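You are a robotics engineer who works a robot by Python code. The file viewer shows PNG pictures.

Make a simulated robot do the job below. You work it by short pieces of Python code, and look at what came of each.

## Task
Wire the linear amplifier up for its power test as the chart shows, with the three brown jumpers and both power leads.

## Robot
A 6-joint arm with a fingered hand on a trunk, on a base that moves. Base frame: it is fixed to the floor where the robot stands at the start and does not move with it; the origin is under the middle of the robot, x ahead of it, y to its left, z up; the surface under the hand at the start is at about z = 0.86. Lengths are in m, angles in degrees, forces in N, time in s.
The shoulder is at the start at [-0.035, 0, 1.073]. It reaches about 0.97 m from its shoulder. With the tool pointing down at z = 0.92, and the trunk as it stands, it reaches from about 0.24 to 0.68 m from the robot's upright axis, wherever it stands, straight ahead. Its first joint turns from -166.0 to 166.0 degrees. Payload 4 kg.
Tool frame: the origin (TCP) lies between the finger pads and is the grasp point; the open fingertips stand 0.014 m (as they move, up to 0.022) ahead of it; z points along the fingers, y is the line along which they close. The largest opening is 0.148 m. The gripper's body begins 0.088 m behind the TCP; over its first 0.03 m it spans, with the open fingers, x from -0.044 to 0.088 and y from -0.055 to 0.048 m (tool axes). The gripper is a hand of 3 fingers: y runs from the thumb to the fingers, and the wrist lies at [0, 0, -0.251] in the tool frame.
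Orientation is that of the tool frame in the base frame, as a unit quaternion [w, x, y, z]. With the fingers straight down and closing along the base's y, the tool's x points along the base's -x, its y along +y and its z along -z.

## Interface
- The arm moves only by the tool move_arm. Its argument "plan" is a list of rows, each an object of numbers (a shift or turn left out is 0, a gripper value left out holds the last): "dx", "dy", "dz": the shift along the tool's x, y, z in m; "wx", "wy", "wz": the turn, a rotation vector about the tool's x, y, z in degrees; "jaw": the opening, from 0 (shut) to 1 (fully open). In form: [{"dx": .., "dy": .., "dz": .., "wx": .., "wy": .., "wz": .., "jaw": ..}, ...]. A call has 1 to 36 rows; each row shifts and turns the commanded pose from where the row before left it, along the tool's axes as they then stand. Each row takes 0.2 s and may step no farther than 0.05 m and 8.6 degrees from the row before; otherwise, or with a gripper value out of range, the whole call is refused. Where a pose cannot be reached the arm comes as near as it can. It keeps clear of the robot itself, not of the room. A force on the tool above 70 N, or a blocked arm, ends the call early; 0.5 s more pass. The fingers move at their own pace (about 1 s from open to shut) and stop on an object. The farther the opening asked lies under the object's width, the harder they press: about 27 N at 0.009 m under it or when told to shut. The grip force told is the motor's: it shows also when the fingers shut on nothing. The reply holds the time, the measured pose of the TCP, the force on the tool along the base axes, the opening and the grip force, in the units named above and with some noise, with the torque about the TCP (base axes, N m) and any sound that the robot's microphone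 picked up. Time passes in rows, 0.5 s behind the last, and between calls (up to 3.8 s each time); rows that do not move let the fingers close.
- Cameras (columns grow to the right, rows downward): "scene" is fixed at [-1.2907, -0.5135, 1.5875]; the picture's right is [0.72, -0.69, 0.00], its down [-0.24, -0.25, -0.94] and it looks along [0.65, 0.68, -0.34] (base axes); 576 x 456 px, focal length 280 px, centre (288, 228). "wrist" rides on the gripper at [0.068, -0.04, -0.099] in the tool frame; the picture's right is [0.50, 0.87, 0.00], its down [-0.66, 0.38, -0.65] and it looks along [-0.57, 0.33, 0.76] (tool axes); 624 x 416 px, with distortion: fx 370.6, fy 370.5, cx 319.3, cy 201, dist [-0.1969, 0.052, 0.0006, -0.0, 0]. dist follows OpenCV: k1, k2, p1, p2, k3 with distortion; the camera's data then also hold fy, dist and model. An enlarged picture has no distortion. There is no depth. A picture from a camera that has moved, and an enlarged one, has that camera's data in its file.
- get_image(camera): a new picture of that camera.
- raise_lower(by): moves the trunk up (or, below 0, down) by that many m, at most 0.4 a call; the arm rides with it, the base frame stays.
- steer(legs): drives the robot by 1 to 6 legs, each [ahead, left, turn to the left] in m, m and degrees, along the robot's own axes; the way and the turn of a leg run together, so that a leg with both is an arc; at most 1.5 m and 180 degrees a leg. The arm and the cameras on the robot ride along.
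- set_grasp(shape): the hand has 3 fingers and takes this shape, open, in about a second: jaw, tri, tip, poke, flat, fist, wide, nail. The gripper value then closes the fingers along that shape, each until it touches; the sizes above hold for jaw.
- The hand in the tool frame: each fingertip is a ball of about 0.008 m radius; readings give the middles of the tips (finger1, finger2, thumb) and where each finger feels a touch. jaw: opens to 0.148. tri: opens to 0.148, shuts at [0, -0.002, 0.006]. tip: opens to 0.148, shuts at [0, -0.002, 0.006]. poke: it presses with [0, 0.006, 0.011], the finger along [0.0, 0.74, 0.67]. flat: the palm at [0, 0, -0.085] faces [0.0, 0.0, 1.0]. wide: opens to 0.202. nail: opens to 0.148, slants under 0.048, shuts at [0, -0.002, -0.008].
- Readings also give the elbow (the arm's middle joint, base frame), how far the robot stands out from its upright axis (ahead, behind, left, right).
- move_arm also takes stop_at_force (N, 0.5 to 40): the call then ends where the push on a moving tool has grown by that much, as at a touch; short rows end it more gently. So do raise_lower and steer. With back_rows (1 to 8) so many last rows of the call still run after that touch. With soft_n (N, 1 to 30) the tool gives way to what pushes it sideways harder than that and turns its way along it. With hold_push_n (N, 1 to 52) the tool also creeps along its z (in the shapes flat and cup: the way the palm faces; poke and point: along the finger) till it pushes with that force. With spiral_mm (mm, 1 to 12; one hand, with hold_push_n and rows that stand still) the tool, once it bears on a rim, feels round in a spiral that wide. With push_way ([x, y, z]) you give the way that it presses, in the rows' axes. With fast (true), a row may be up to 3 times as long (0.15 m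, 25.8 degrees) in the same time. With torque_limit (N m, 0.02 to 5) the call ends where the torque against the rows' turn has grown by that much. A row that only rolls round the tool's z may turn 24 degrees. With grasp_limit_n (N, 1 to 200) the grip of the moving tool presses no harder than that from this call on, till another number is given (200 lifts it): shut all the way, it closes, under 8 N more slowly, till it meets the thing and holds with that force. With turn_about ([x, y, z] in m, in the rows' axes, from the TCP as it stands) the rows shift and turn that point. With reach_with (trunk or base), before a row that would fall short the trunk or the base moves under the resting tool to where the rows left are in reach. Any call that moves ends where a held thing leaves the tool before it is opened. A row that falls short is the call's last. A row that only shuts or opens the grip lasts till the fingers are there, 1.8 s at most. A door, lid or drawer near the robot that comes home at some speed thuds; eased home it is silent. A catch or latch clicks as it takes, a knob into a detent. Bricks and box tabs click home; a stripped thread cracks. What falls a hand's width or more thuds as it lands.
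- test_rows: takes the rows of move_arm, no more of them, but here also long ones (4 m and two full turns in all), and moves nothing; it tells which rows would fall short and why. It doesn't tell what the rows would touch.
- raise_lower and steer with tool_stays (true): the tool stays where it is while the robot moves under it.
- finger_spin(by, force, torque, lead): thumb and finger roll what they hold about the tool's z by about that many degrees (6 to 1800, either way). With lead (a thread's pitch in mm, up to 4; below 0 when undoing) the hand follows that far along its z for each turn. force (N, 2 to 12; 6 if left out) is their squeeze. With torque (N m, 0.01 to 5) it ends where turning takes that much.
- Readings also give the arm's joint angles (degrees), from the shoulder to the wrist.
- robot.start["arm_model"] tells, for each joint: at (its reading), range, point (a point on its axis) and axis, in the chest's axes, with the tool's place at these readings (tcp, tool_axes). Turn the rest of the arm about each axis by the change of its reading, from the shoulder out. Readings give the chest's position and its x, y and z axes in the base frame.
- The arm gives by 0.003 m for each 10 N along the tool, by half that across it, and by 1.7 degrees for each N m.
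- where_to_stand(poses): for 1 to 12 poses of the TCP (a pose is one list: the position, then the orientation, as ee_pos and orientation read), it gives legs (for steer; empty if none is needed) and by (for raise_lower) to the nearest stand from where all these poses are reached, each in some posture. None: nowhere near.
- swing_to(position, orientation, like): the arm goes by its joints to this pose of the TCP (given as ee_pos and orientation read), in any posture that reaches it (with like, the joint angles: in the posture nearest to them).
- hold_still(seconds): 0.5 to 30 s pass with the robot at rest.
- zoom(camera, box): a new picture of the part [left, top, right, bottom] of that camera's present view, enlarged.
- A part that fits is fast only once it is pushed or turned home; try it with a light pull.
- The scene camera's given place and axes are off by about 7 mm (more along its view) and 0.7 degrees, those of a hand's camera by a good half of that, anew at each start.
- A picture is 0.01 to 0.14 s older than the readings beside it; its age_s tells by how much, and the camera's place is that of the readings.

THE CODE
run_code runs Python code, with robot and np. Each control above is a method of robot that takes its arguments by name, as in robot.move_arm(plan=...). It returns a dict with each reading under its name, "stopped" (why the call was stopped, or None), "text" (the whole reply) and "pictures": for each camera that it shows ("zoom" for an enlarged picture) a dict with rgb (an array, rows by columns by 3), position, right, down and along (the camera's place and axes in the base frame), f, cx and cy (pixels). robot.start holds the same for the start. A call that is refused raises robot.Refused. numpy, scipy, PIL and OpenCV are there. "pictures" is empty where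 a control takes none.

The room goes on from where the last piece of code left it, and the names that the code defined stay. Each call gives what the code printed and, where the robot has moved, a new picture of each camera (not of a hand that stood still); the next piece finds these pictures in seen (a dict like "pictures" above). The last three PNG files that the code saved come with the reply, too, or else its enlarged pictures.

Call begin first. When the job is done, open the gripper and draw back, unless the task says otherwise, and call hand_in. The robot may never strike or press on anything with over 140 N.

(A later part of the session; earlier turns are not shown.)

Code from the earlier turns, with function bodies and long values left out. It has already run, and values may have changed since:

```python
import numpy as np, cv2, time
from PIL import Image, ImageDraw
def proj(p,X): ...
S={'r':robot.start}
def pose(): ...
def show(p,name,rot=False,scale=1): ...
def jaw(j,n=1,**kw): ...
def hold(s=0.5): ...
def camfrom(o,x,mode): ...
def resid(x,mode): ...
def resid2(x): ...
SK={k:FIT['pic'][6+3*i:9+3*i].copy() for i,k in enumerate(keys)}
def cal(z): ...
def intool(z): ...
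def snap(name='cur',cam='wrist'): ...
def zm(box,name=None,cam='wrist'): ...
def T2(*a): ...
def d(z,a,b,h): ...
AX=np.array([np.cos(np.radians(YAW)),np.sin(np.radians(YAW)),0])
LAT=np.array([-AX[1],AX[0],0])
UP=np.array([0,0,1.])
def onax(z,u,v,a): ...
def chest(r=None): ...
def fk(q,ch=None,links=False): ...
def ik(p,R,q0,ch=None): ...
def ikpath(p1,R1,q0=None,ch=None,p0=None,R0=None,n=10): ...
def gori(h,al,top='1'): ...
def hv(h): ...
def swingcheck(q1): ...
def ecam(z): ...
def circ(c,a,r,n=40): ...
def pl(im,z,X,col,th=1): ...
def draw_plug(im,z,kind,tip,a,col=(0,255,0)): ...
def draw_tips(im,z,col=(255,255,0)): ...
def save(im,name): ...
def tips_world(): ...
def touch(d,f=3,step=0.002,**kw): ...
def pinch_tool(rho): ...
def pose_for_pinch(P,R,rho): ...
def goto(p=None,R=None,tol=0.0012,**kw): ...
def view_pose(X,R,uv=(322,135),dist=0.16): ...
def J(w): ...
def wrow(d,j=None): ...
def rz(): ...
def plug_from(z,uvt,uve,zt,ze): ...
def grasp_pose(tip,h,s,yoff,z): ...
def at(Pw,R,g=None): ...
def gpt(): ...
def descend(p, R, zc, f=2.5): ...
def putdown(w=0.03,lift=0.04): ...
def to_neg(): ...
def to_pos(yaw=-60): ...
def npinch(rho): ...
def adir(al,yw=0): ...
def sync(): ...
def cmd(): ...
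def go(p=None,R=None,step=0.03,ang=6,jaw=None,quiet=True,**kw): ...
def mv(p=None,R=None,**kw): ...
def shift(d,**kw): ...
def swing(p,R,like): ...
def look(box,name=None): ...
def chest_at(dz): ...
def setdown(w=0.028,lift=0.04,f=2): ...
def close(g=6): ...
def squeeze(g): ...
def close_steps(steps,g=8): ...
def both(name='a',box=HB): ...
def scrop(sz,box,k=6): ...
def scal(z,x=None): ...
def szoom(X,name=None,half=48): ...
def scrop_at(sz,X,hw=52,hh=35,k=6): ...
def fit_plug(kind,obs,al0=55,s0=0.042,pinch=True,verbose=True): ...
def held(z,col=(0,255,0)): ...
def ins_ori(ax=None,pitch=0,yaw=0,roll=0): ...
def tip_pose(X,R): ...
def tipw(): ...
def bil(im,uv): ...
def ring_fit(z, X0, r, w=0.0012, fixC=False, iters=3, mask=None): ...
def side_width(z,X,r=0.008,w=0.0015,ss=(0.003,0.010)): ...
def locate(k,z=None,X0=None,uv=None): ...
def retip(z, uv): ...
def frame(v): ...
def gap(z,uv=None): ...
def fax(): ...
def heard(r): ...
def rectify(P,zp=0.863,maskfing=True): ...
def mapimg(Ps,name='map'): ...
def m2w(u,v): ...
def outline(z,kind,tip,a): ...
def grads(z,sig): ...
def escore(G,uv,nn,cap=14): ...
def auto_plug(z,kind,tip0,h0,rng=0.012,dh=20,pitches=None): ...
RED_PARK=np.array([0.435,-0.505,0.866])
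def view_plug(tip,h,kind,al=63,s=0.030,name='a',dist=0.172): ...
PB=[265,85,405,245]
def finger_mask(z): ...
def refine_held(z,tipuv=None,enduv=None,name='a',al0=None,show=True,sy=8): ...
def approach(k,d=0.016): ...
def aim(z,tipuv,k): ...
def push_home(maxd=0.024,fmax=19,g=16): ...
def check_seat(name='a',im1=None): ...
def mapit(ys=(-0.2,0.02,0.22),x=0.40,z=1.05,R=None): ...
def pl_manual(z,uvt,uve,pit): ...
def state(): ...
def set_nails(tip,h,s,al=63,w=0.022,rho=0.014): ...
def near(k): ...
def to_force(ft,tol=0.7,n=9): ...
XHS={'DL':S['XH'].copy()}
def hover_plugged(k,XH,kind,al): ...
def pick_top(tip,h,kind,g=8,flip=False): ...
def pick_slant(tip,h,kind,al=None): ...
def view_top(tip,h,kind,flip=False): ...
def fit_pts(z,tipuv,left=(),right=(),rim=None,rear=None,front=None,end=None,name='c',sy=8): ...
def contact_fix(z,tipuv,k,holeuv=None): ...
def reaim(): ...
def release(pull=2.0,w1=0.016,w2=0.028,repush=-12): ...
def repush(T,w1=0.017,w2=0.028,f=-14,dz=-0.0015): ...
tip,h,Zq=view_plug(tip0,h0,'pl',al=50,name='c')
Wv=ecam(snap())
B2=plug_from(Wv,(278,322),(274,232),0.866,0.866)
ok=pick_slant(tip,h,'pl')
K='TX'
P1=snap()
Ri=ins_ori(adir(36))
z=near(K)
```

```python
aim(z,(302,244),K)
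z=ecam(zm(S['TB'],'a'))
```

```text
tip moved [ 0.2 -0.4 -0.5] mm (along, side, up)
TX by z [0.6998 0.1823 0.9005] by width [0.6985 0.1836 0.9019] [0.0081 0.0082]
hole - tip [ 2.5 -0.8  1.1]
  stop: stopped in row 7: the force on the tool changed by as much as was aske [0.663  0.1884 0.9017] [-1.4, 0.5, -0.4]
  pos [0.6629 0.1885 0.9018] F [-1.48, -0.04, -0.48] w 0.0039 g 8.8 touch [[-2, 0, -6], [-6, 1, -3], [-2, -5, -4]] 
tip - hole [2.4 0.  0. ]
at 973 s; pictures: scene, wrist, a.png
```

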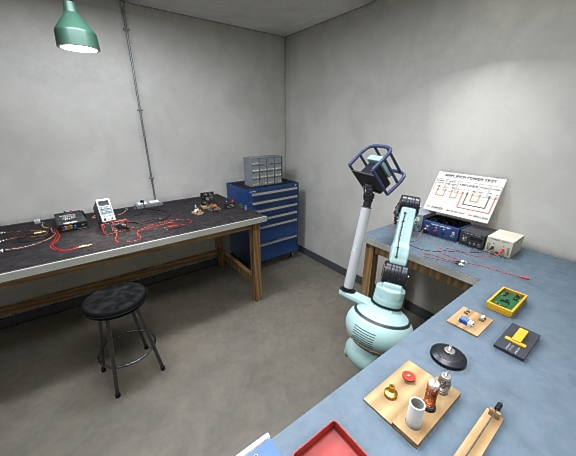

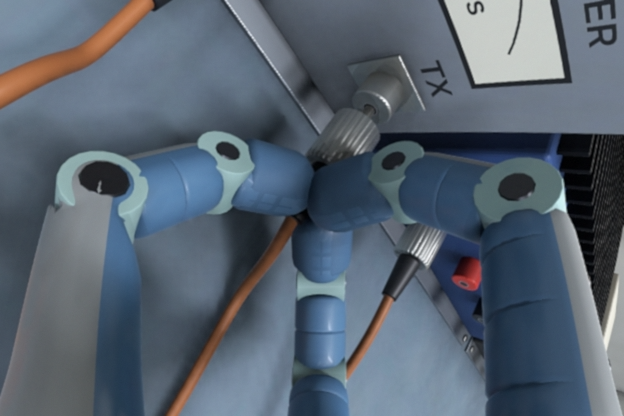

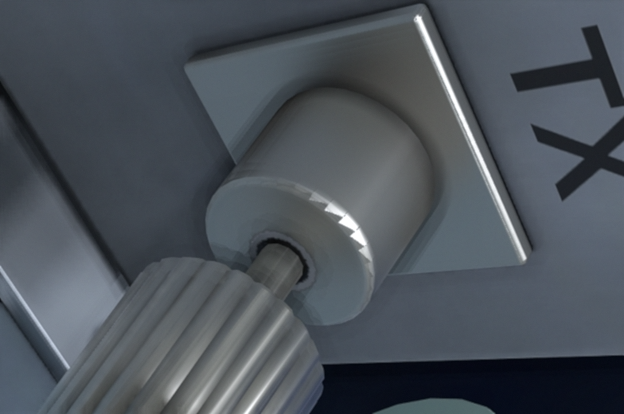

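```python
def let_go(w1=0.017,w2=0.028):
    im0=zm([300,70,429,190])['rgb'];to_force(-2.5,tol=1.5,n=4)
    jaw(J(w1),2,grasp_limit_n=200);hold(0.5)
    shift(-AX*0.008+UP*0.001,step=0.003,stop_at_force=4)
    if w2>w1+0.003: jaw(J(w2),2)
    shift(-AX*0.012+UP*0.03,step=0.006,stop_at_force=4)
    hold();state();check_seat('b',im0[:,60:520])
def finish(k,w2=0.028,maxd=0.024):
    sn=push_home(maxd);print('snap',sn)
    if sn:
        if fax()>-16: shift(AX*0.0015,step=0.001);hold(0.6);print('  F',round(fax(),1))
        let_go(w2=w2);XHS[k]=S['XH'].copy()
finish(K)
```

```text
depth 5.4 F [-5.3  0.  -1. ] w 0.0025 16.4 []
  depth 8.4 F [-9.   0.2 -0.9] w 0.0024 15.6 []
  depth 11.4 F [-14.    0.5  -0.8] w 0.0026 15.6 []
  depth 14.4 F [-11.7  -0.3  -0.1] w 0.0026 15.9 ['heard: snap']
  depth 17.4 F [-15.5  -0.1  -0.9] w 0.0027 15.9 []
  pos [0.6733 0.1888 0.9033] F [-15.42, 1.9, -0.86] w 0.0027 g 15.9 touch [[-1, -1, -6], [-7, 1, -2], [-1, -6, -3]] 
snap True
  off by [-0.0062  0.0007  0.0007] 0.2
  F -17.3
  f -9.8 ;  f -2.7 ;  pos [0.6539 0.1906 0.9335] F [0.21, 0.45, -0.13] w 0.0264 g 0.2 touch [None, None, None]
at 992 s; pictures: scene, wrist, a.png, b.png
```

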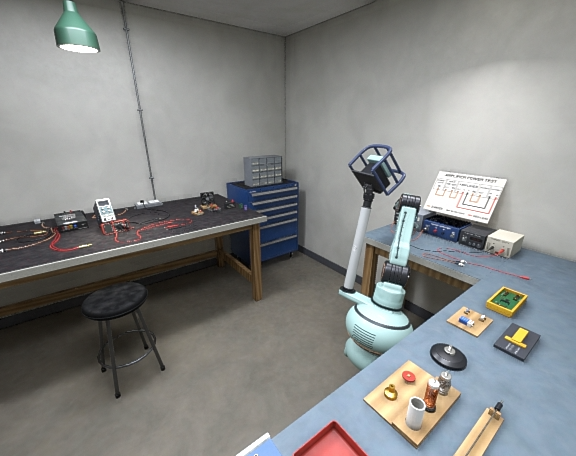

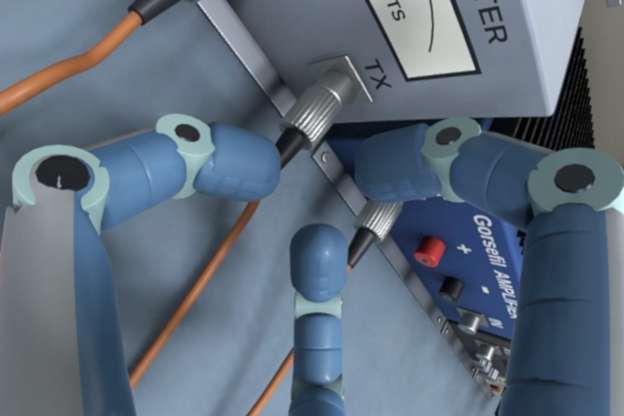

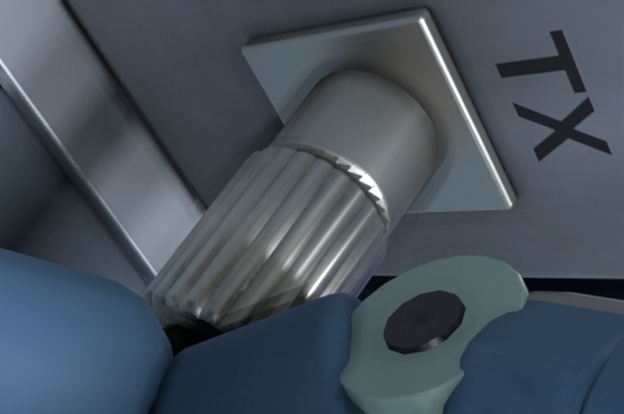

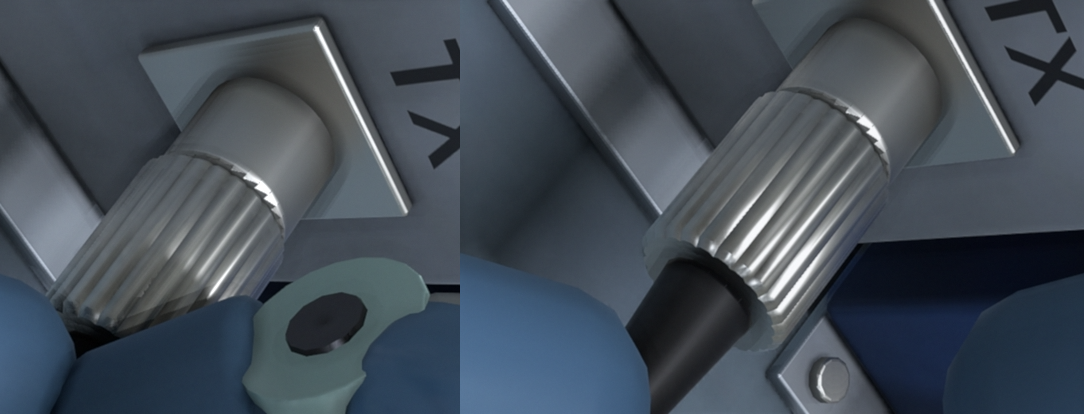

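```python
print(state())
print(S.keys())
print(B2,RED_PARK)
print(SK)
print(XHS)
```

```text
pos [0.6539 0.1906 0.9335] F [0.21, 0.45, -0.13] w 0.0264 g 0.2 touch [None, None, None] 
None
dict_keys(['r', 'cmd', 'tip', 'ax', 'kind', 'maps', 'XH', 'TB'])
(array([0.5594, 0.2087, 0.866 ]), np.float64(-3.740320504239316)) [ 0.435 -0.505  0.866]
{'Pm': array([ 0.6418, -0.2819,  0.9024]), 'RA': array([ 0.6624, -0.1239,  0.9027]), 'AI': array([ 0.6716, -0.0523,  0.9027]), 'Am': array([0.6789, 0.0075, 0.903 ]), 'Ap': array([0.6854, 0.0589, 0.9029]), 'AO': array([0.6932, 0.1185, 0.9029]), 'TX': array([0.7017, 0.1859, 0.9029]), 'WA': array([0.7107, 0.2571, 0.9027]), 'DL': array([0.7207, 0.3369, 0.9027]), 'Pp': array([ 0.635 , -0.3335,  0.9025])}
{'DL': array([0.7189, 0.3338, 0.9003]), 'Pm': array([ 0.6398, -0.2841,  0.9001]), 'AO': array([0.6923, 0.1152, 0.9008]), 'TX': array([0.6996, 0.1829, 0.9012])}
at 992 s; pictures: none, as the robot has not moved
```

```python
shift([-0.03,0,0.03],step=0.015)
try:
    mapit(ys=(-0.2,0.02,0.22),x=0.39)
except Exception as e:
    print('ERR',e)
state();print(S['r']['joint angles'],S['r'].get('chest'))
```

```text
pos [ 0.3873 -0.1992  1.0539] F [0.02, 0.23, 0.13] w 0.0358 g 0.1 touch [None, None, None] 
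[35.2, 8.0, 0.0, 61.8, 9.1, 110.4, -84.8] None
at 1009 s; pictures: scene, wrist, map.png
```

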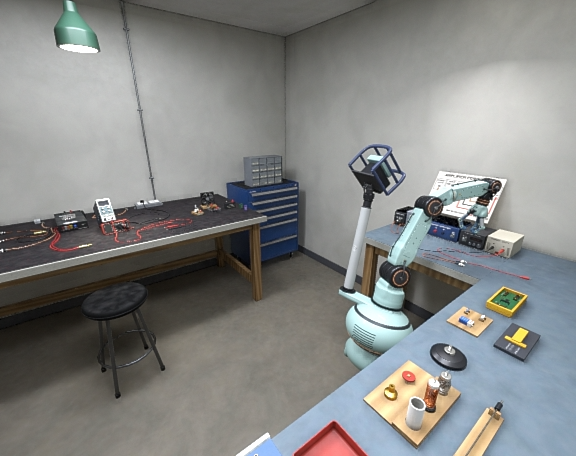

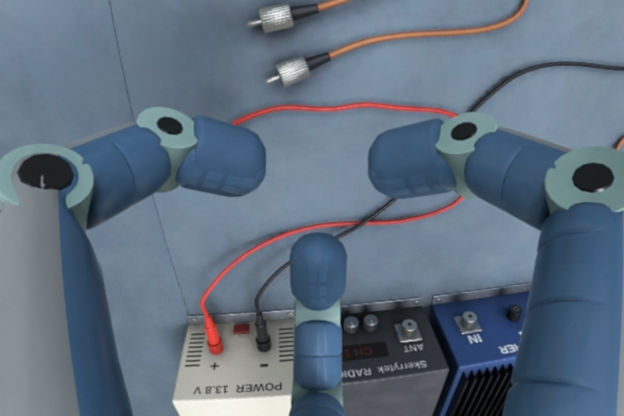

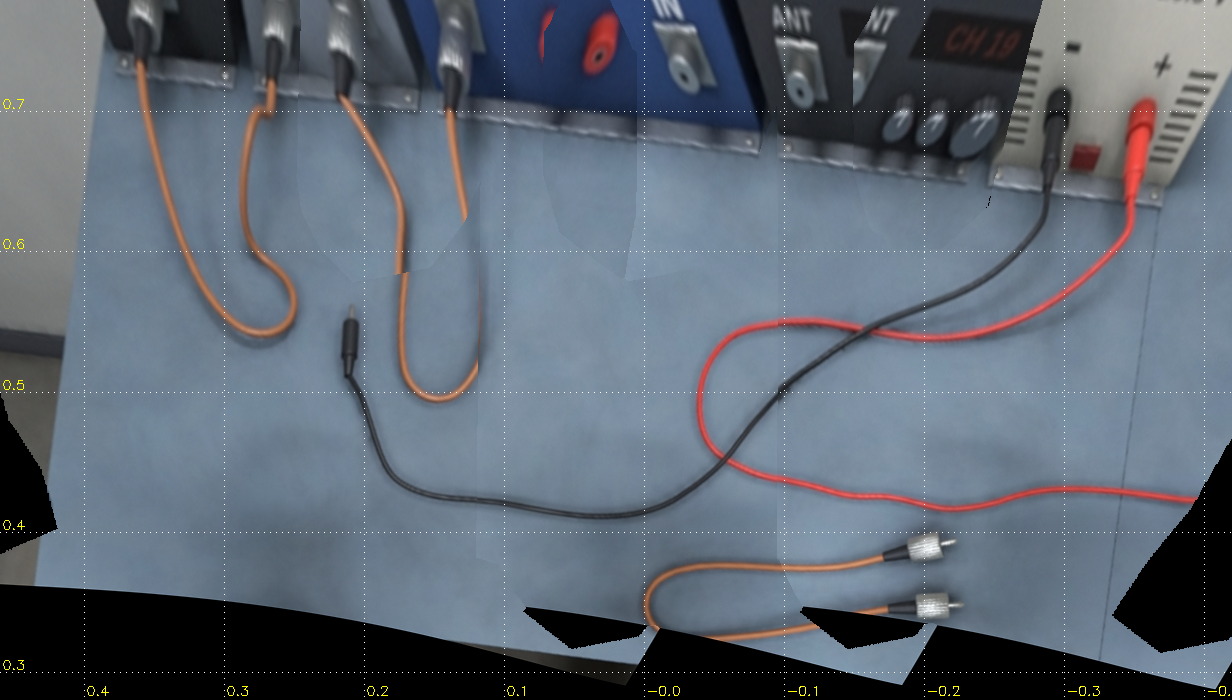

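```python
print(m2w(352,305),m2w(349,375))
mv([0.47,0.0,1.03],gori(-4,80))
tip,h,Zq=view_plug(np.array([0.561,0.209,0.866]),-3,'ban',al=63,name='c')
print(tip,h);state()
```

```text
[0.5621 0.2086] [0.5121 0.2107]
[-34.1, 2.4, 0.0, 96.1, -30.1, 50.7, 110.2]
plug [0.5584 0.2067 0.866 ] head -3.2 pitch 0 score 0.57
[0.5584 0.2067 0.866 ] -3.219244944963868
  pos [0.5064 0.2175 0.9173] F [-0.37, -0.05, 0.23] w 0.0358 g 0.1 touch [None, None, None]
at 1017 s; pictures: scene, wrist, c.png
```

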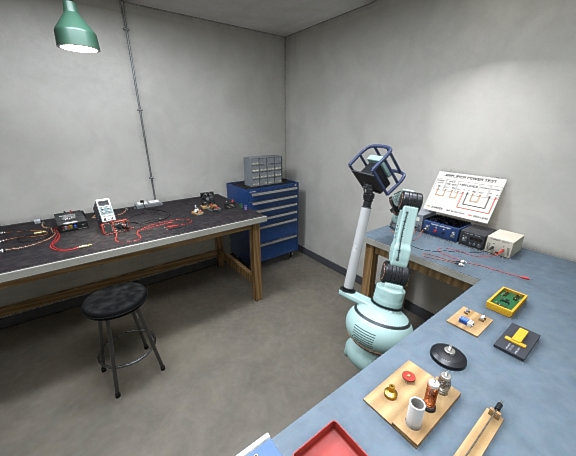

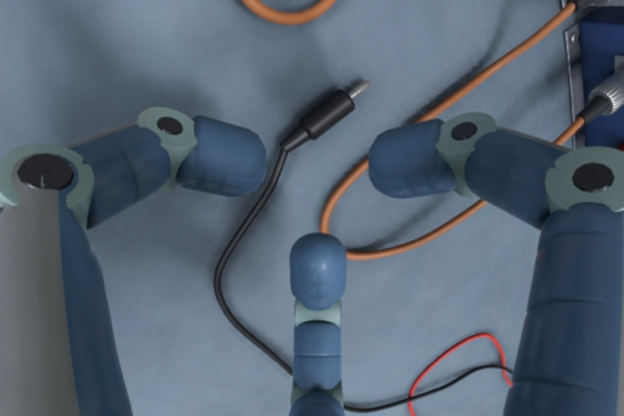

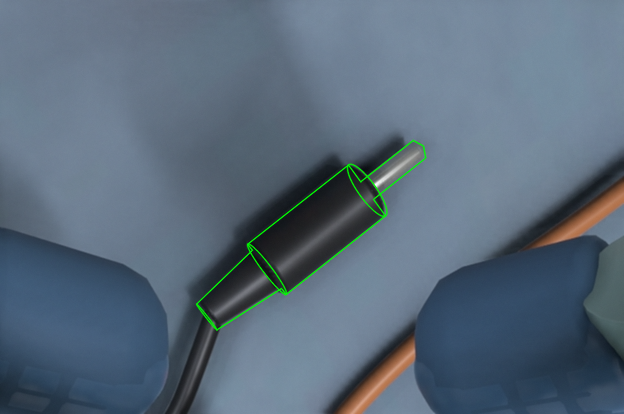

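```python
ok=pick_slant(tip,h,'ban');print(ok);state()
```

```text
stop: stopped in row 7: the force on the tool changed by as much as was aske [0.5228 0.2083 0.8656] [-0.3, -0.2, 1.0]
  pos [0.5233 0.2085 0.8673] F [0.56, -0.05, 0.31] w 0.0221 g 0.1 touch [None, [-22, 7, -1], None] 
  tips z [0.8835 0.8704 0.8701]
  pos [0.5241 0.2098 0.8665] F [0.04, 0.71, 1.91] w 0.0166 g 3.7 touch [[8, 3, -3], None, [-5, -10, -5]] 
  pos [0.5213 0.2089 0.8652] F [0.37, 1.64, 5.09] w 0.0109 g 5.4 touch [[2, -1, -6], [-6, -2, -3], [-2, -7, -3]] 
  pos [0.5214 0.2086 0.8654] F [-0.59, 1.52, 5.41] w 0.0107 g 8.0 touch [[3, -1, -6], [-6, -2, -3], [-3, -8, -2]] 
  pos [0.523  0.2075 0.8938] F [0.09, -0.06, -0.27] w 0.0059 g 5.1 touch [[1, 0, -5], [-7, 0, -5], [-3, -5, -4]] 
True
  pos [0.523  0.2075 0.8938] F [0.09, -0.06, -0.27] w 0.0059 g 5.1 touch [[1, 0, -5], [-7, 0, -5], [-3, -5, -4]]
at 1029 s; pictures: scene, wrist, a.png
```

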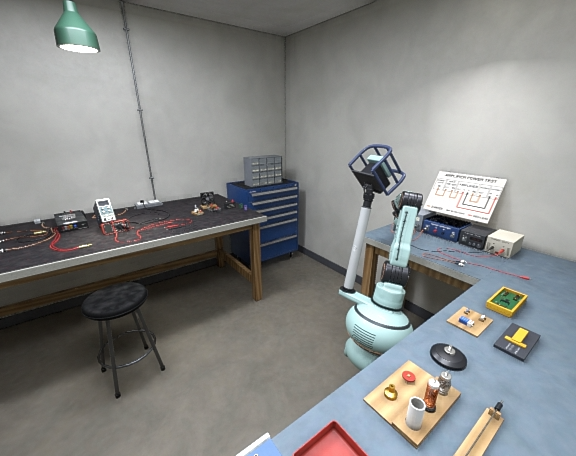

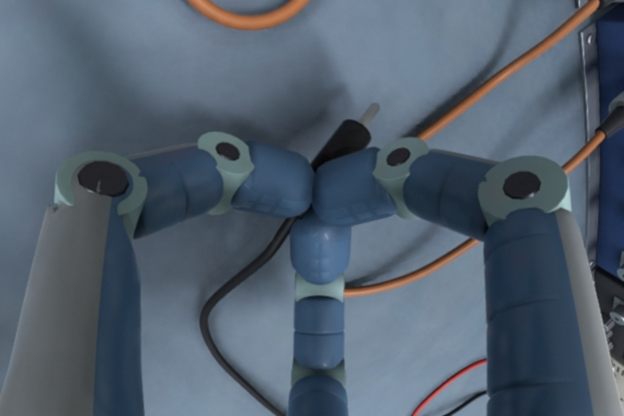

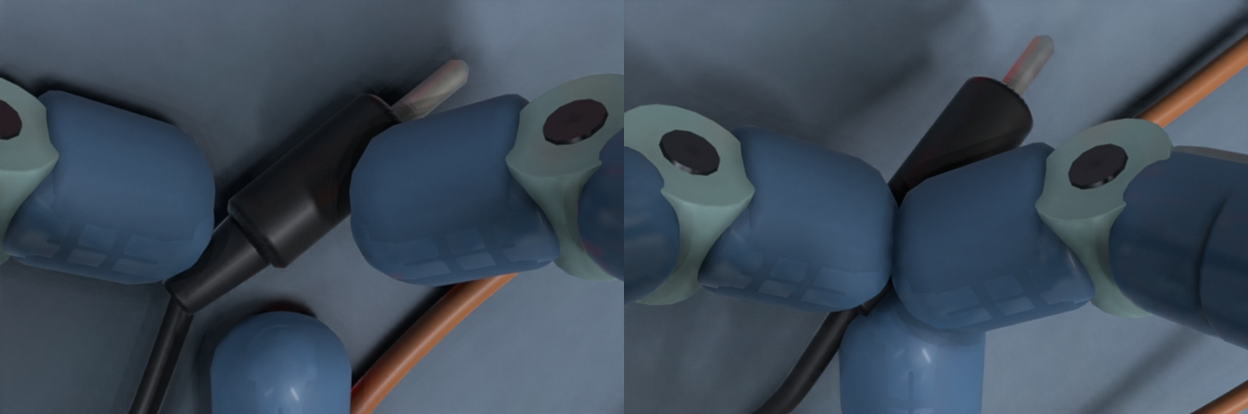

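```python
squeeze(13)
mv([0.49,0.19,0.955],gori(-5,56),step=0.015)
mv([0.50,0.04,0.955],gori(-7,56),step=0.015)
state()
K='Am'
Ri=ins_ori();mv(tip_pose(SK[K]-AX*0.04+UP*0.003,Ri),Ri,step=0.01,ang=3)
z=look(PB,'a');state();print(S['r']['joint angles']);print(proj(z,tipw()))
```

```text
pos [0.523  0.2075 0.8937] F [-0.17, 0.22, -0.27] w 0.0041 g 9.1 touch [[0, 0, -6], [-5, 1, -4], [-2, -4, -3]] 
  pos [0.499  0.0396 0.9539] F [0.0, -1.1, 0.2] w 0.0041 g 9.4 touch [[0, 0, -6], [-5, 1, -4], [-2, -5, -4]] 
  pos [0.6025 0.0176 0.9053] F [-0.14, 0.21, -0.48] w 0.0041 g 9.2 touch [[0, 1, -6], [-4, 1, -4], [-2, -5, -4]] 
[-5.6, 0.8, 0.0, 104.0, -26.9, 21.8, 94.1]
[[428.2157  64.8854]]
at 1038 s; pictures: scene, wrist, a.png
```

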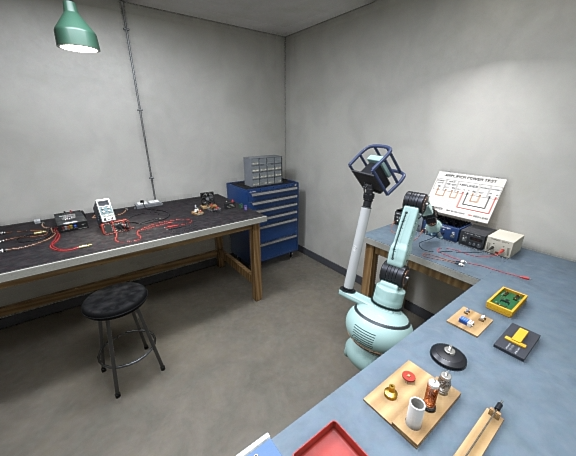

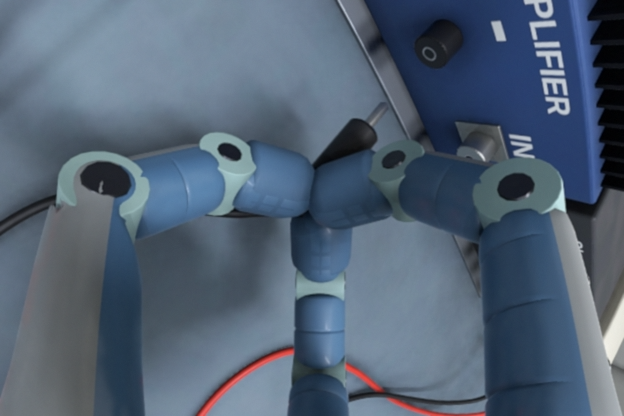

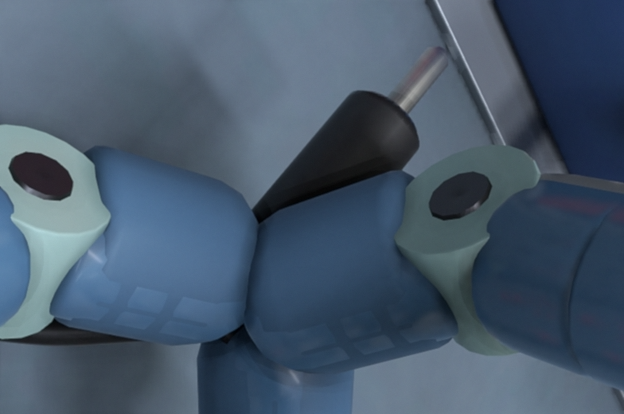

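```python
im=refine_held(z,(439,53),None,name='c')
```

```text
tip [0.0238 0.0146 0.0282] al,yaw [45.6 -0.2] s 0.0453 sd [0.0004 0.0003 0.0008 1.0468 0.7344] n 39 priors [ 1.1 -0.5 -0.   0.6  1. ]
at 1038 s; pictures: c.png
```

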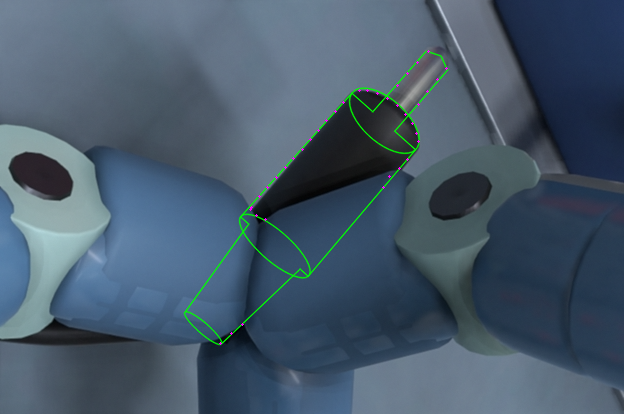

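```python
z=near(K)
```

```text
Am by z [0.6791 0.0028 0.9005] by width [0.6784 0.0035 0.9013] [0.0081 0.0081]
[-5.0, 3.1, 0.0, 101.9, -28.1, 19.8, 95.1]
  pos [0.6353 0.0105 0.8999] F [-0.21, 0.47, -0.09] w 0.0041 g 8.4 touch [[0, 1, -6], [-6, 1, -4], [-2, -5, -4]] 
model tip px [296. 248.]
at 1042 s; pictures: scene, wrist, b.png, a.png
```

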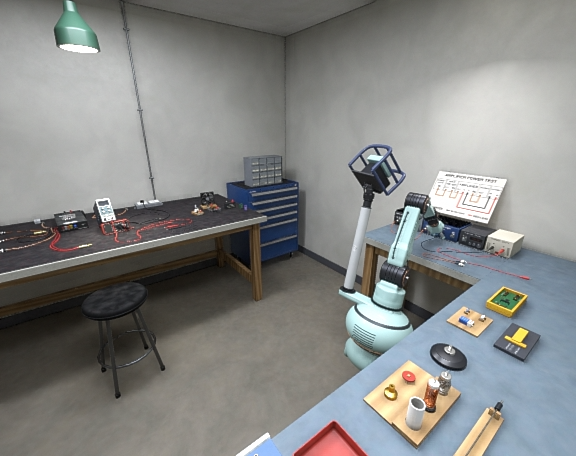

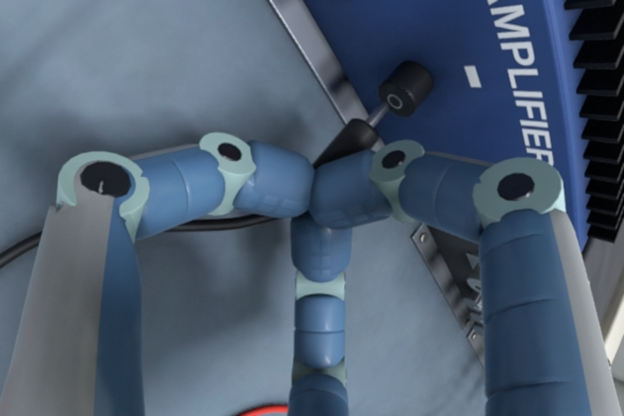

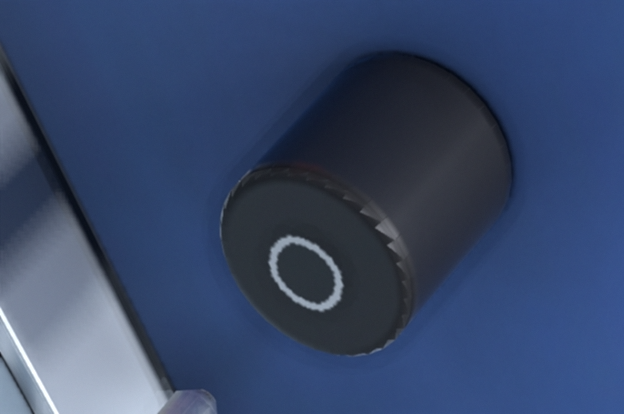

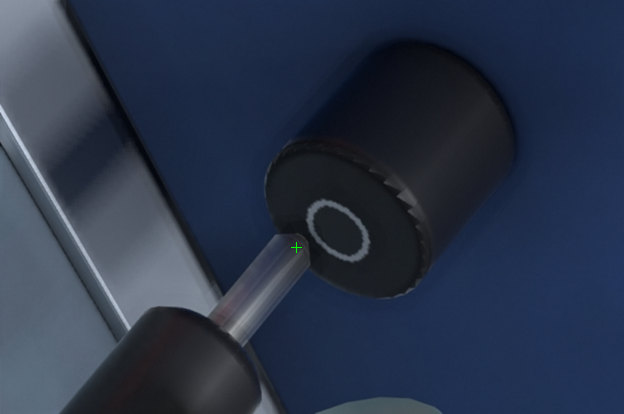

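```python
aim(z,(297,245),K);z=ecam(zm(S['TB'],'a'))
```

```text
tip moved [ 0.1 -0.2 -0.1] mm (along, side, up)
Am by z [0.6782 0.0027 0.9005] by width [0.6782 0.0027 0.9006] [0.008 0.008]
hole - tip [ 4.2 -1.5  1. ]
  stop: stopped in row 9: the force on the tool changed by as much as was aske [0.6407 0.0087 0.9014] [-0.7, -0.1, -0.8]
  pos [0.6404 0.0087 0.9016] F [-1.78, 0.09, 0.21] w 0.0017 g 9.4 touch [[0, 0, -5], [-5, 2, -3], [-1, -4, -3]] 
tip - hole [ 1.4 -0.   0. ]
at 1046 s; pictures: scene, wrist, a.png
```

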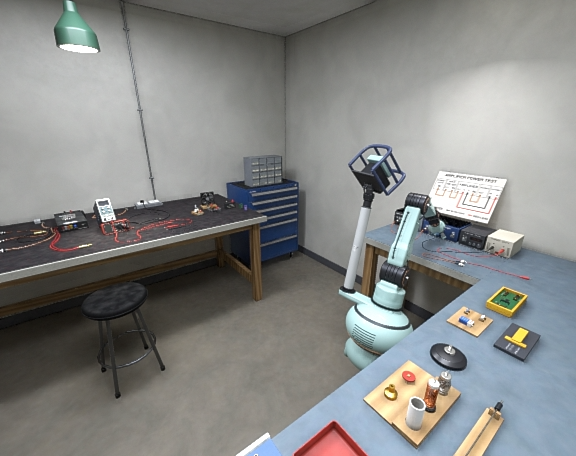

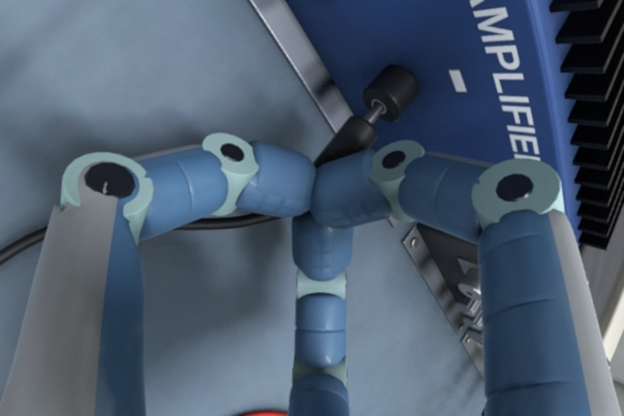

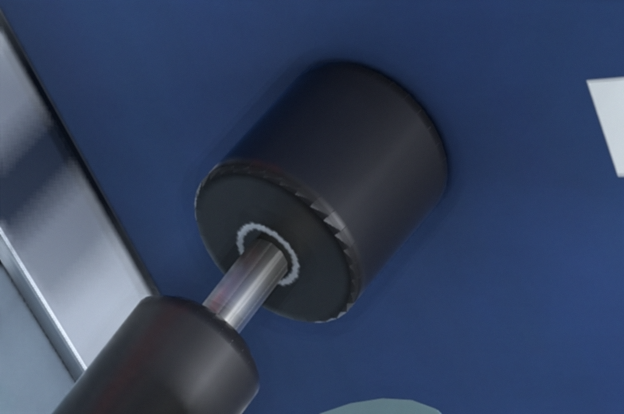

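```python
finish(K,w2=0.028)
```

```text
depth 4.4 F [-4.7  0.3 -0.2] w 0.0015 15.6 []
  depth 7.4 F [-10.1   1.4  -0.3] w 0.0015 16.3 []
  off by [-0.0061  0.      0.0023] 0.11
  depth 10.4 F [-16.    1.8  -0.4] w 0.0016 16.3 []
  off by [-0.0077 -0.0007  0.0009] 0.28
  depth 13.4 F [-19.3   1.2   0.1] w 0.0015 16.4 []
  pos [0.6449 0.0061 0.9017] F [-19.0, 3.64, 0.13] w 0.0015 g 16.4 touch [None, [-7, 1, -3], [-1, -5, -3]] 
snap False
at 1052 s; pictures: scene, wrist, a.png
```

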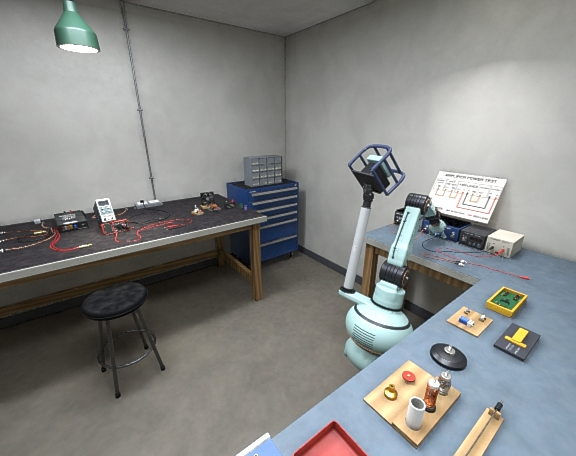

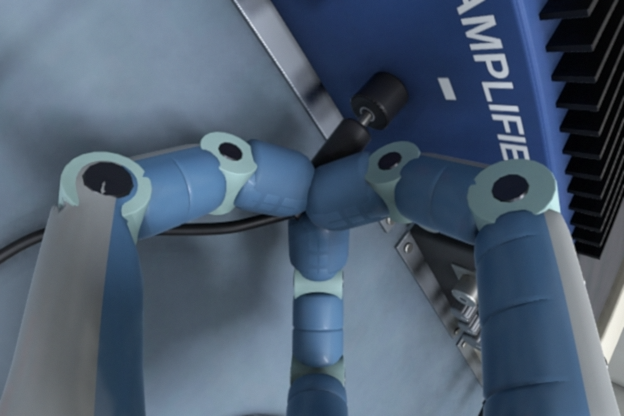

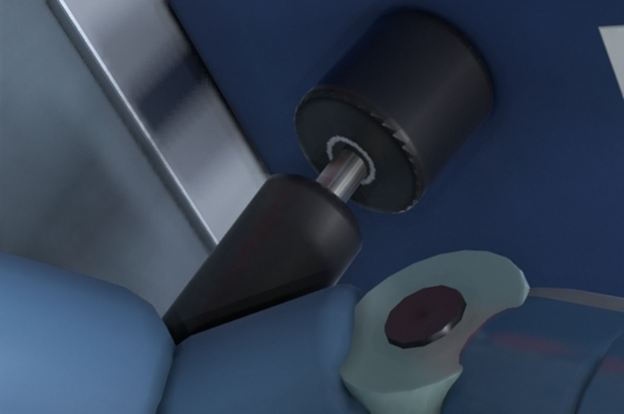

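```python
to_force(-3,tol=1.5,n=6);print()
z=look([280,60,430,200]);state();Image.fromarray(z['rgb']).save('a.png')
im=z['rgb'].copy()
XH,_=locate(K,z,S['XH'])
print(XH,S['XH'])
draw_plug(im,z,'ban',S['XH']+AX*0.004,AX);save(im,'b')
print('model tip-hole',frame(tipw()-S['XH']),'axis',frame(cmd()[1]@S['ax']/1000))
print(S['r']['fingertips'],S['r']['mean force'],S['r'].get('torque'))
```

```text
f -12.3 ;  f -4.1 ;
  pos [0.645  0.0078 0.9018] F [-4.11, 1.24, 1.13] w 0.0012 g 15.9 touch [None, [-6, 2, -2], [-1, -4, -3]] 
hole not found
None [0.6787 0.0027 0.9005]
model tip-hole [5.7 0.  1. ] axis [1. 0. 0.]
[[0.0043, 0.0036, -0.0116], [-0.0085, 0.0061, -0.007], [0.0001, -0.0101, -0.0067]] [-4.11, 1.24, 1.13] None
at 1055 s; pictures: scene, wrist, a.png, b.png
```

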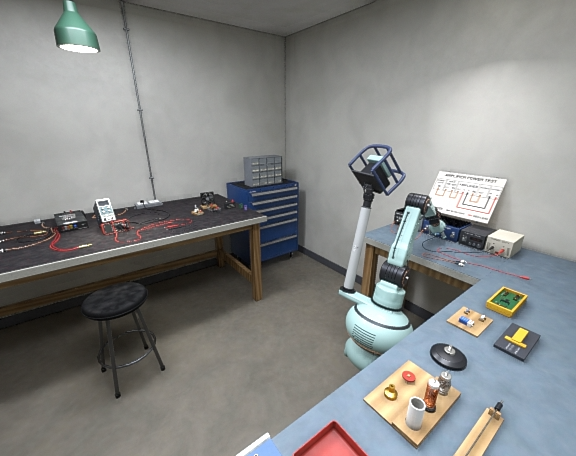

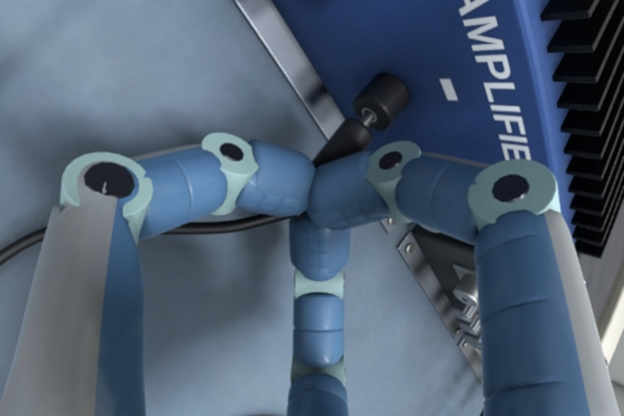

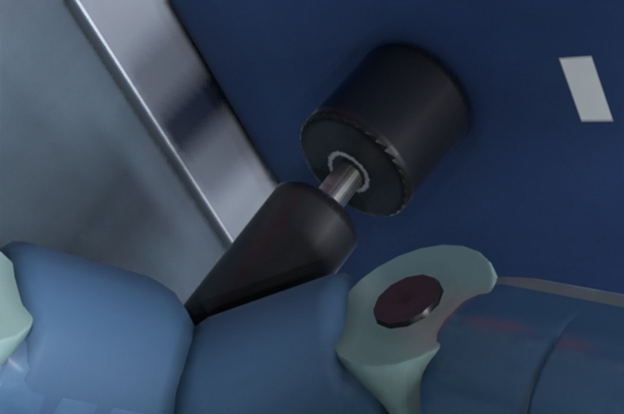

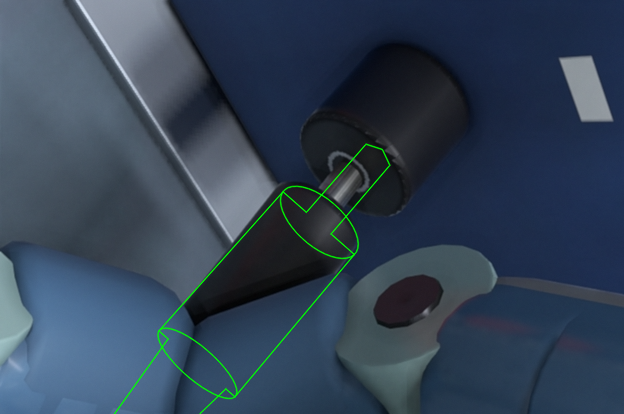

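```python
for i in range(3):
    hold(0.6);p0,R0=pose();pc,Rc=cmd();tc=S['r']['touch'];print(tc)
    mid=(np.array(tc[1])+np.array(tc[2]))/2
    print('pinch - hole',frame(p0+R0@mid-S['XH']),frame(pc+Rc@mid-S['XH']),'model pivot',frame(pc+Rc@(S['tip']-S['ax']*0.045)-S['XH']))
print(S['r']['text'])
zs=szoom(S['XH']-AX*0.03,'a',half=30)
```

```text
[None, [-0.0063, 0.0007, -0.0027], [-0.0016, -0.0047, -0.0032]]
pinch - hole [-39.3   0.6   0.3] [-39.3   0.6   0.3] model pivot [-39.3  -0.1   0.6]
[None, [-0.006, 0.0009, -0.0035], [-0.0014, -0.0045, -0.0037]]
pinch - hole [-39.5   0.6   0.9] [-39.5   0.6   0.9] model pivot [-39.3  -0.1   0.6]
[None, [-0.0055, 0.0012, -0.0029], [-0.0007, -0.0054, -0.0029]]
pinch - hole [-38.8   1.1   0.7] [-38.8   1.1   0.7] model pivot [-39.3  -0.1   0.6]
t: 1056.9
ee_pos: [0.645, 0.0078, 0.9018]
orientation: [0.124, 0.907, 0.179, 0.359]
contact_force: [-3.8, 2.1, 1.5]
mean force: [-3.75, 1.72, 0.77]
wrist_torque: [0.02, 0.0, -0.01]
width: 0.0012
grip_force: 16.0
shape: nail
fingertips: [[0.0043, 0.0036, -0.0116], [-0.0085, 0.0061, -0.007], [0.0001, -0.0101, -0.0067]]
touch: [-, [-0.0055, 0.0012, -0.0029], [-0.0007, -0.0054, -0.0029]]
joint angles: [-4.2, 6.4, 0.0, 98.1, -28.0, 19.6, 94.2]
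elbow: [0.1515, 0.0056, 1.2096]
trunk travel left (down, up): [-0.028, 0.288]
robot x, y, heading: [-0.0015, -0.0023, 0.4]
stands out: [0.666, 0.311, 0.355, 0.26]
chest position: [-0.0453, -0.0002, 0.8799]
chest axes: [[0.9704, 0.0, -0.2414], [0.0, 1.0, -0.0001], [0.2414, 0.0001, 0.9704]]
at 1057 s; pictures: scene, wrist, a.png
```

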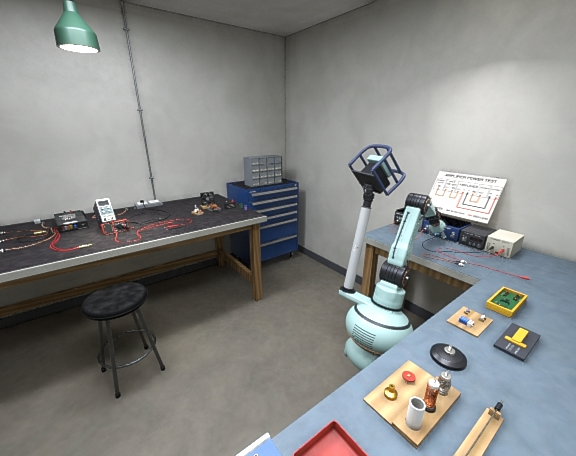

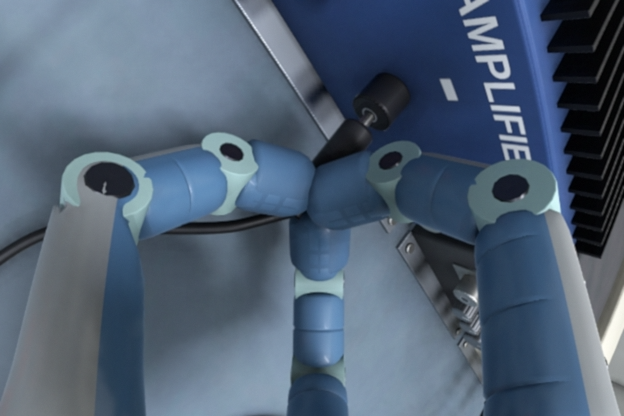

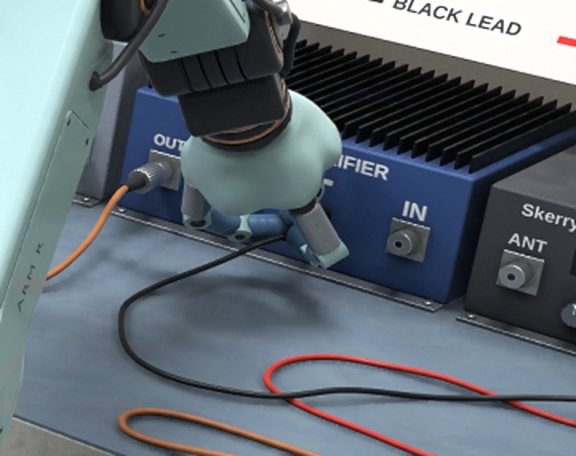

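```python
def ff(t=1.2):
    hold(t);F=np.array(S['r']['mean force']);return np.array([F@AX,F@LAT,F@UP])
print('0',ff().round(2))
for d,nm in ((LAT*0.001,'L+1'),(LAT*0.001,'L+2'),(-LAT*0.001,'L+1'),(UP*0.001,'U+1'),(-UP*0.002,'U-1'),(UP*0.001,'U0')):
    shift(d,step=0.001);print(nm,ff().round(2),S['r']['wrist_torque'],frame(pose()[0]-S['XH']))
z=ecam(zm([280,60,430,200],'a'))
```

```text
0 [-4.04  0.94  0.87]
L+1 [-5.7   0.94  0.98] [-0.01, -0.01, -0.03] [-34.1   1.    1.3]
L+2 [-5.71 -0.64  0.84] [0.04, 0.02, -0.02] [-33.    3.1   0.4]
L+1 [-5.72  0.36  0.97] [0.01, 0.01, -0.03] [-32.9   2.8   0.4]
U+1 [-6.17  1.   -0.53] [0.02, 0.07, -0.01] [-34.5   0.9   1.6]
U-1 [-5.67  0.84  1.33] [0.01, 0.03, 0.01] [-34.5   1.6   2.5]
U0 [-6.08  0.73  0.87] [0.01, 0.01, 0.01] [-34.5   1.6   2.5]
at 1069 s; pictures: scene, wrist, a.png
```

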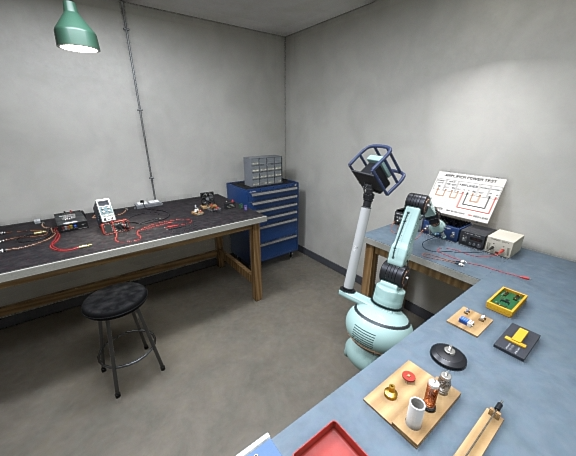

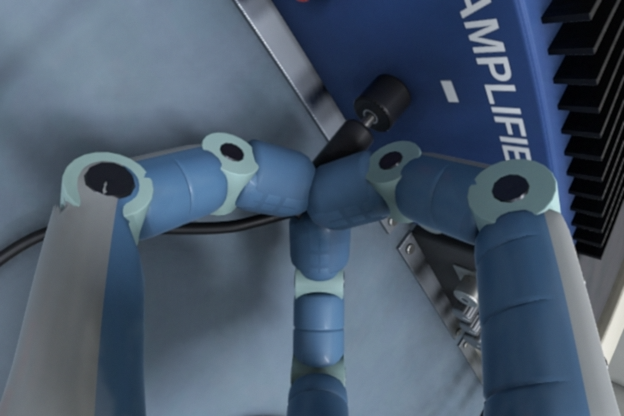

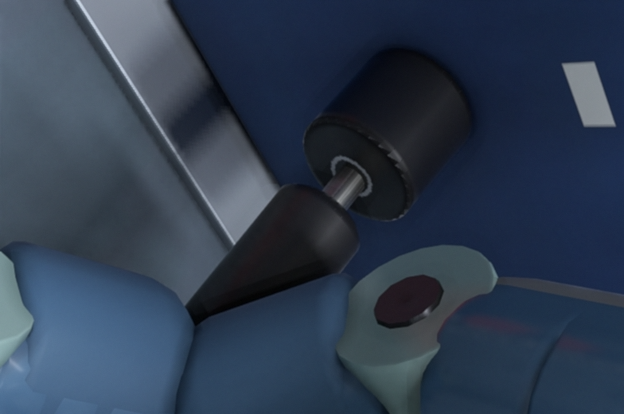

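```python
shift(LAT*0.0004+UP*0.0006,step=0.001);print(ff().round(2))
for i in range(5):
    r=touch(AX*0.002,10,step=0.001);hh=heard(r);f=ff(0.8);hh+=heard(S['r'])
    print(round((tipw()-S['XH'])@AX*1000,1),f.round(2),S['r']['wrist_torque'],S['r']['width'],hh)
    if f[0]<-18 or hh: break
z=ecam(zm([280,60,430,200],'a'));state()
```

```text
[-5.94  0.54  0.76]
7.7 [-11.87   1.4   -0.62] [0.0, 0.05, 0.03] 0.0012 []
9.7 [-12.88   0.73  -0.94] [0.01, 0.02, 0.0] 0.0012 []
11.7 [-15.54   1.86  -0.05] [0.0, 0.04, -0.02] 0.0008 []
13.7 [-16.28   1.45   0.33] [0.01, 0.0, -0.02] 0.0011 []
15.7 [-12.21   0.62   0.88] [0.0, -0.03, -0.04] 0.0012 ['heard: snap']
  pos [0.6523 0.0079 0.9028] F [-12.03, 2.16, 0.88] w 0.0012 g 16.2 touch [[0, -1, -5], [-6, 1, -3], [-2, -4, -4]]
at 1078 s; pictures: scene, wrist, a.png
```

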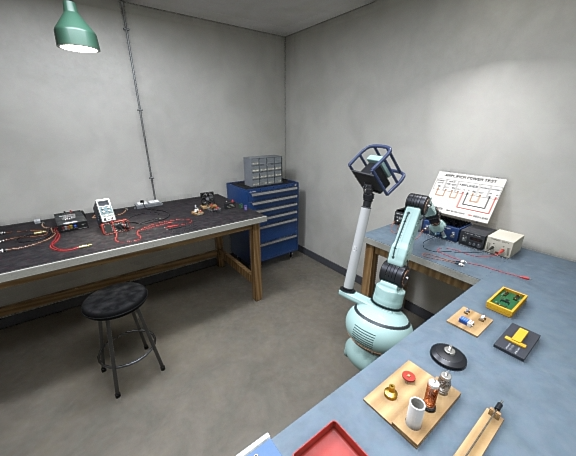

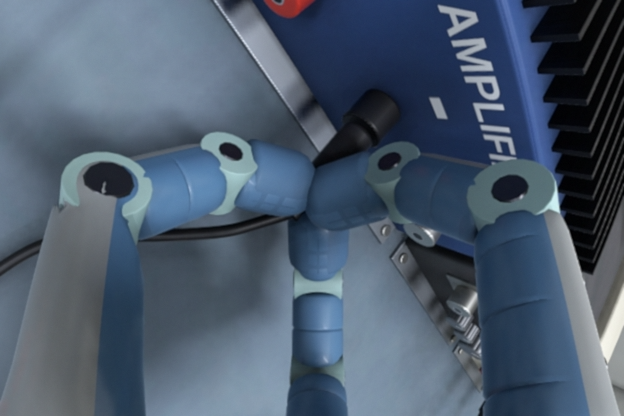

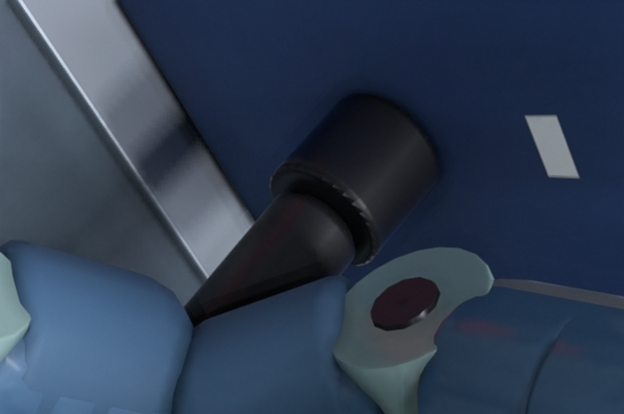

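```python
for i in range(2):
    r=touch(AX*0.0015,10,step=0.001);hh=heard(r);f=ff(0.8);hh+=heard(S['r'])
    print(round((tipw()-S['XH'])@AX*1000,1),f.round(2),hh)
    if f[0]<-16.5: break
let_go(w2=0.028);XHS[K]=S['XH'].copy()
```

```text
17.2 [-15.79   2.22   0.2 ] []
18.7 [-19.06   1.68   0.24] []
  f -10.1 ;  f -3.0 ;  pos [0.631  0.0082 0.9336] F [0.28, 0.35, -0.24] w 0.026 g 0.1 touch [None, None, None]
at 1090 s; pictures: scene, wrist, b.png
```

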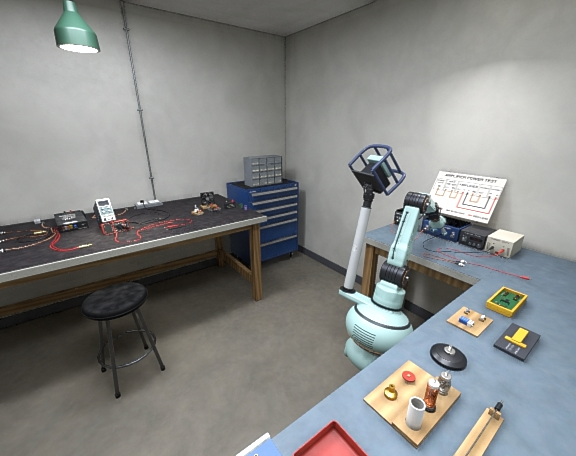

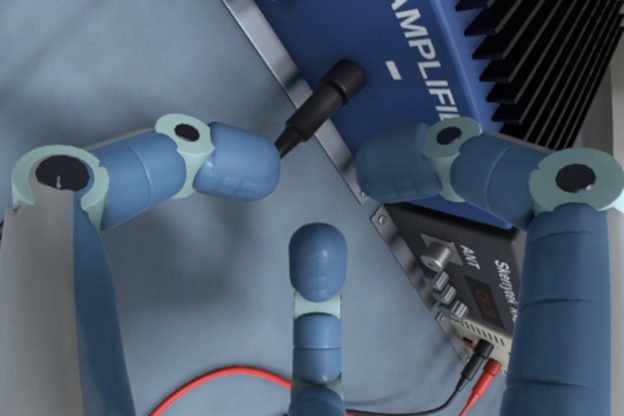

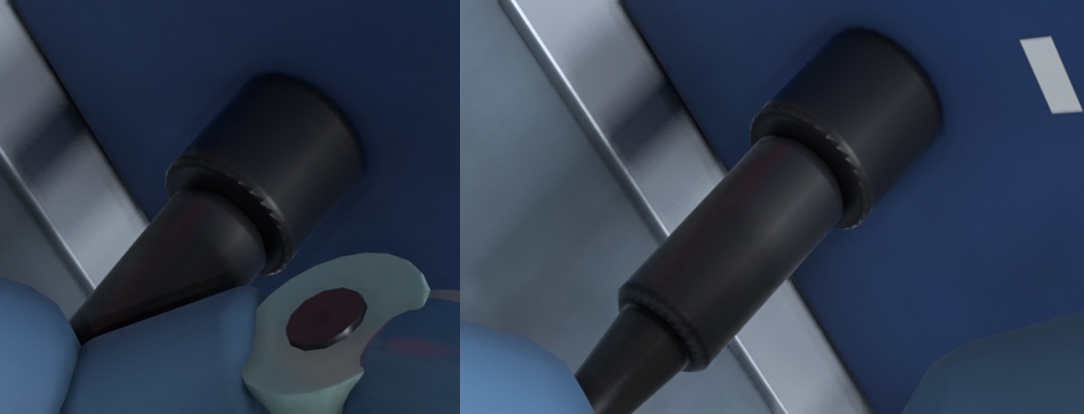

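```python
shift([-0.04,0,0.04],step=0.02)
jaw(J(0.036))
mv([0.52,-0.15,1.0],gori(-30,63))
mv([0.46,-0.38,0.99],gori(-70,63))
print(S['r']['joint angles'])
tip,h,Zq=view_plug(RED_PARK,-88,'ban',al=63,name='c')
print(tip,h);state()
```

```text
[38.9, 10.0, 0.0, 73.8, -6.2, 62.4, 95.1]
[41.8, 18.9, 0.0, 72.2, -12.1, 60.6, 112.7]
plug [ 0.4304 -0.5023  0.866 ] head -79.7 pitch 0 score 0.65
[ 0.4304 -0.5023  0.866 ] -79.67955947763345
  pos [ 0.4416 -0.4497  0.9196] F [-0.19, -0.07, -0.19] w 0.0338 g 0.1 touch [None, None, None]
at 1097 s; pictures: scene, wrist, c.png
```

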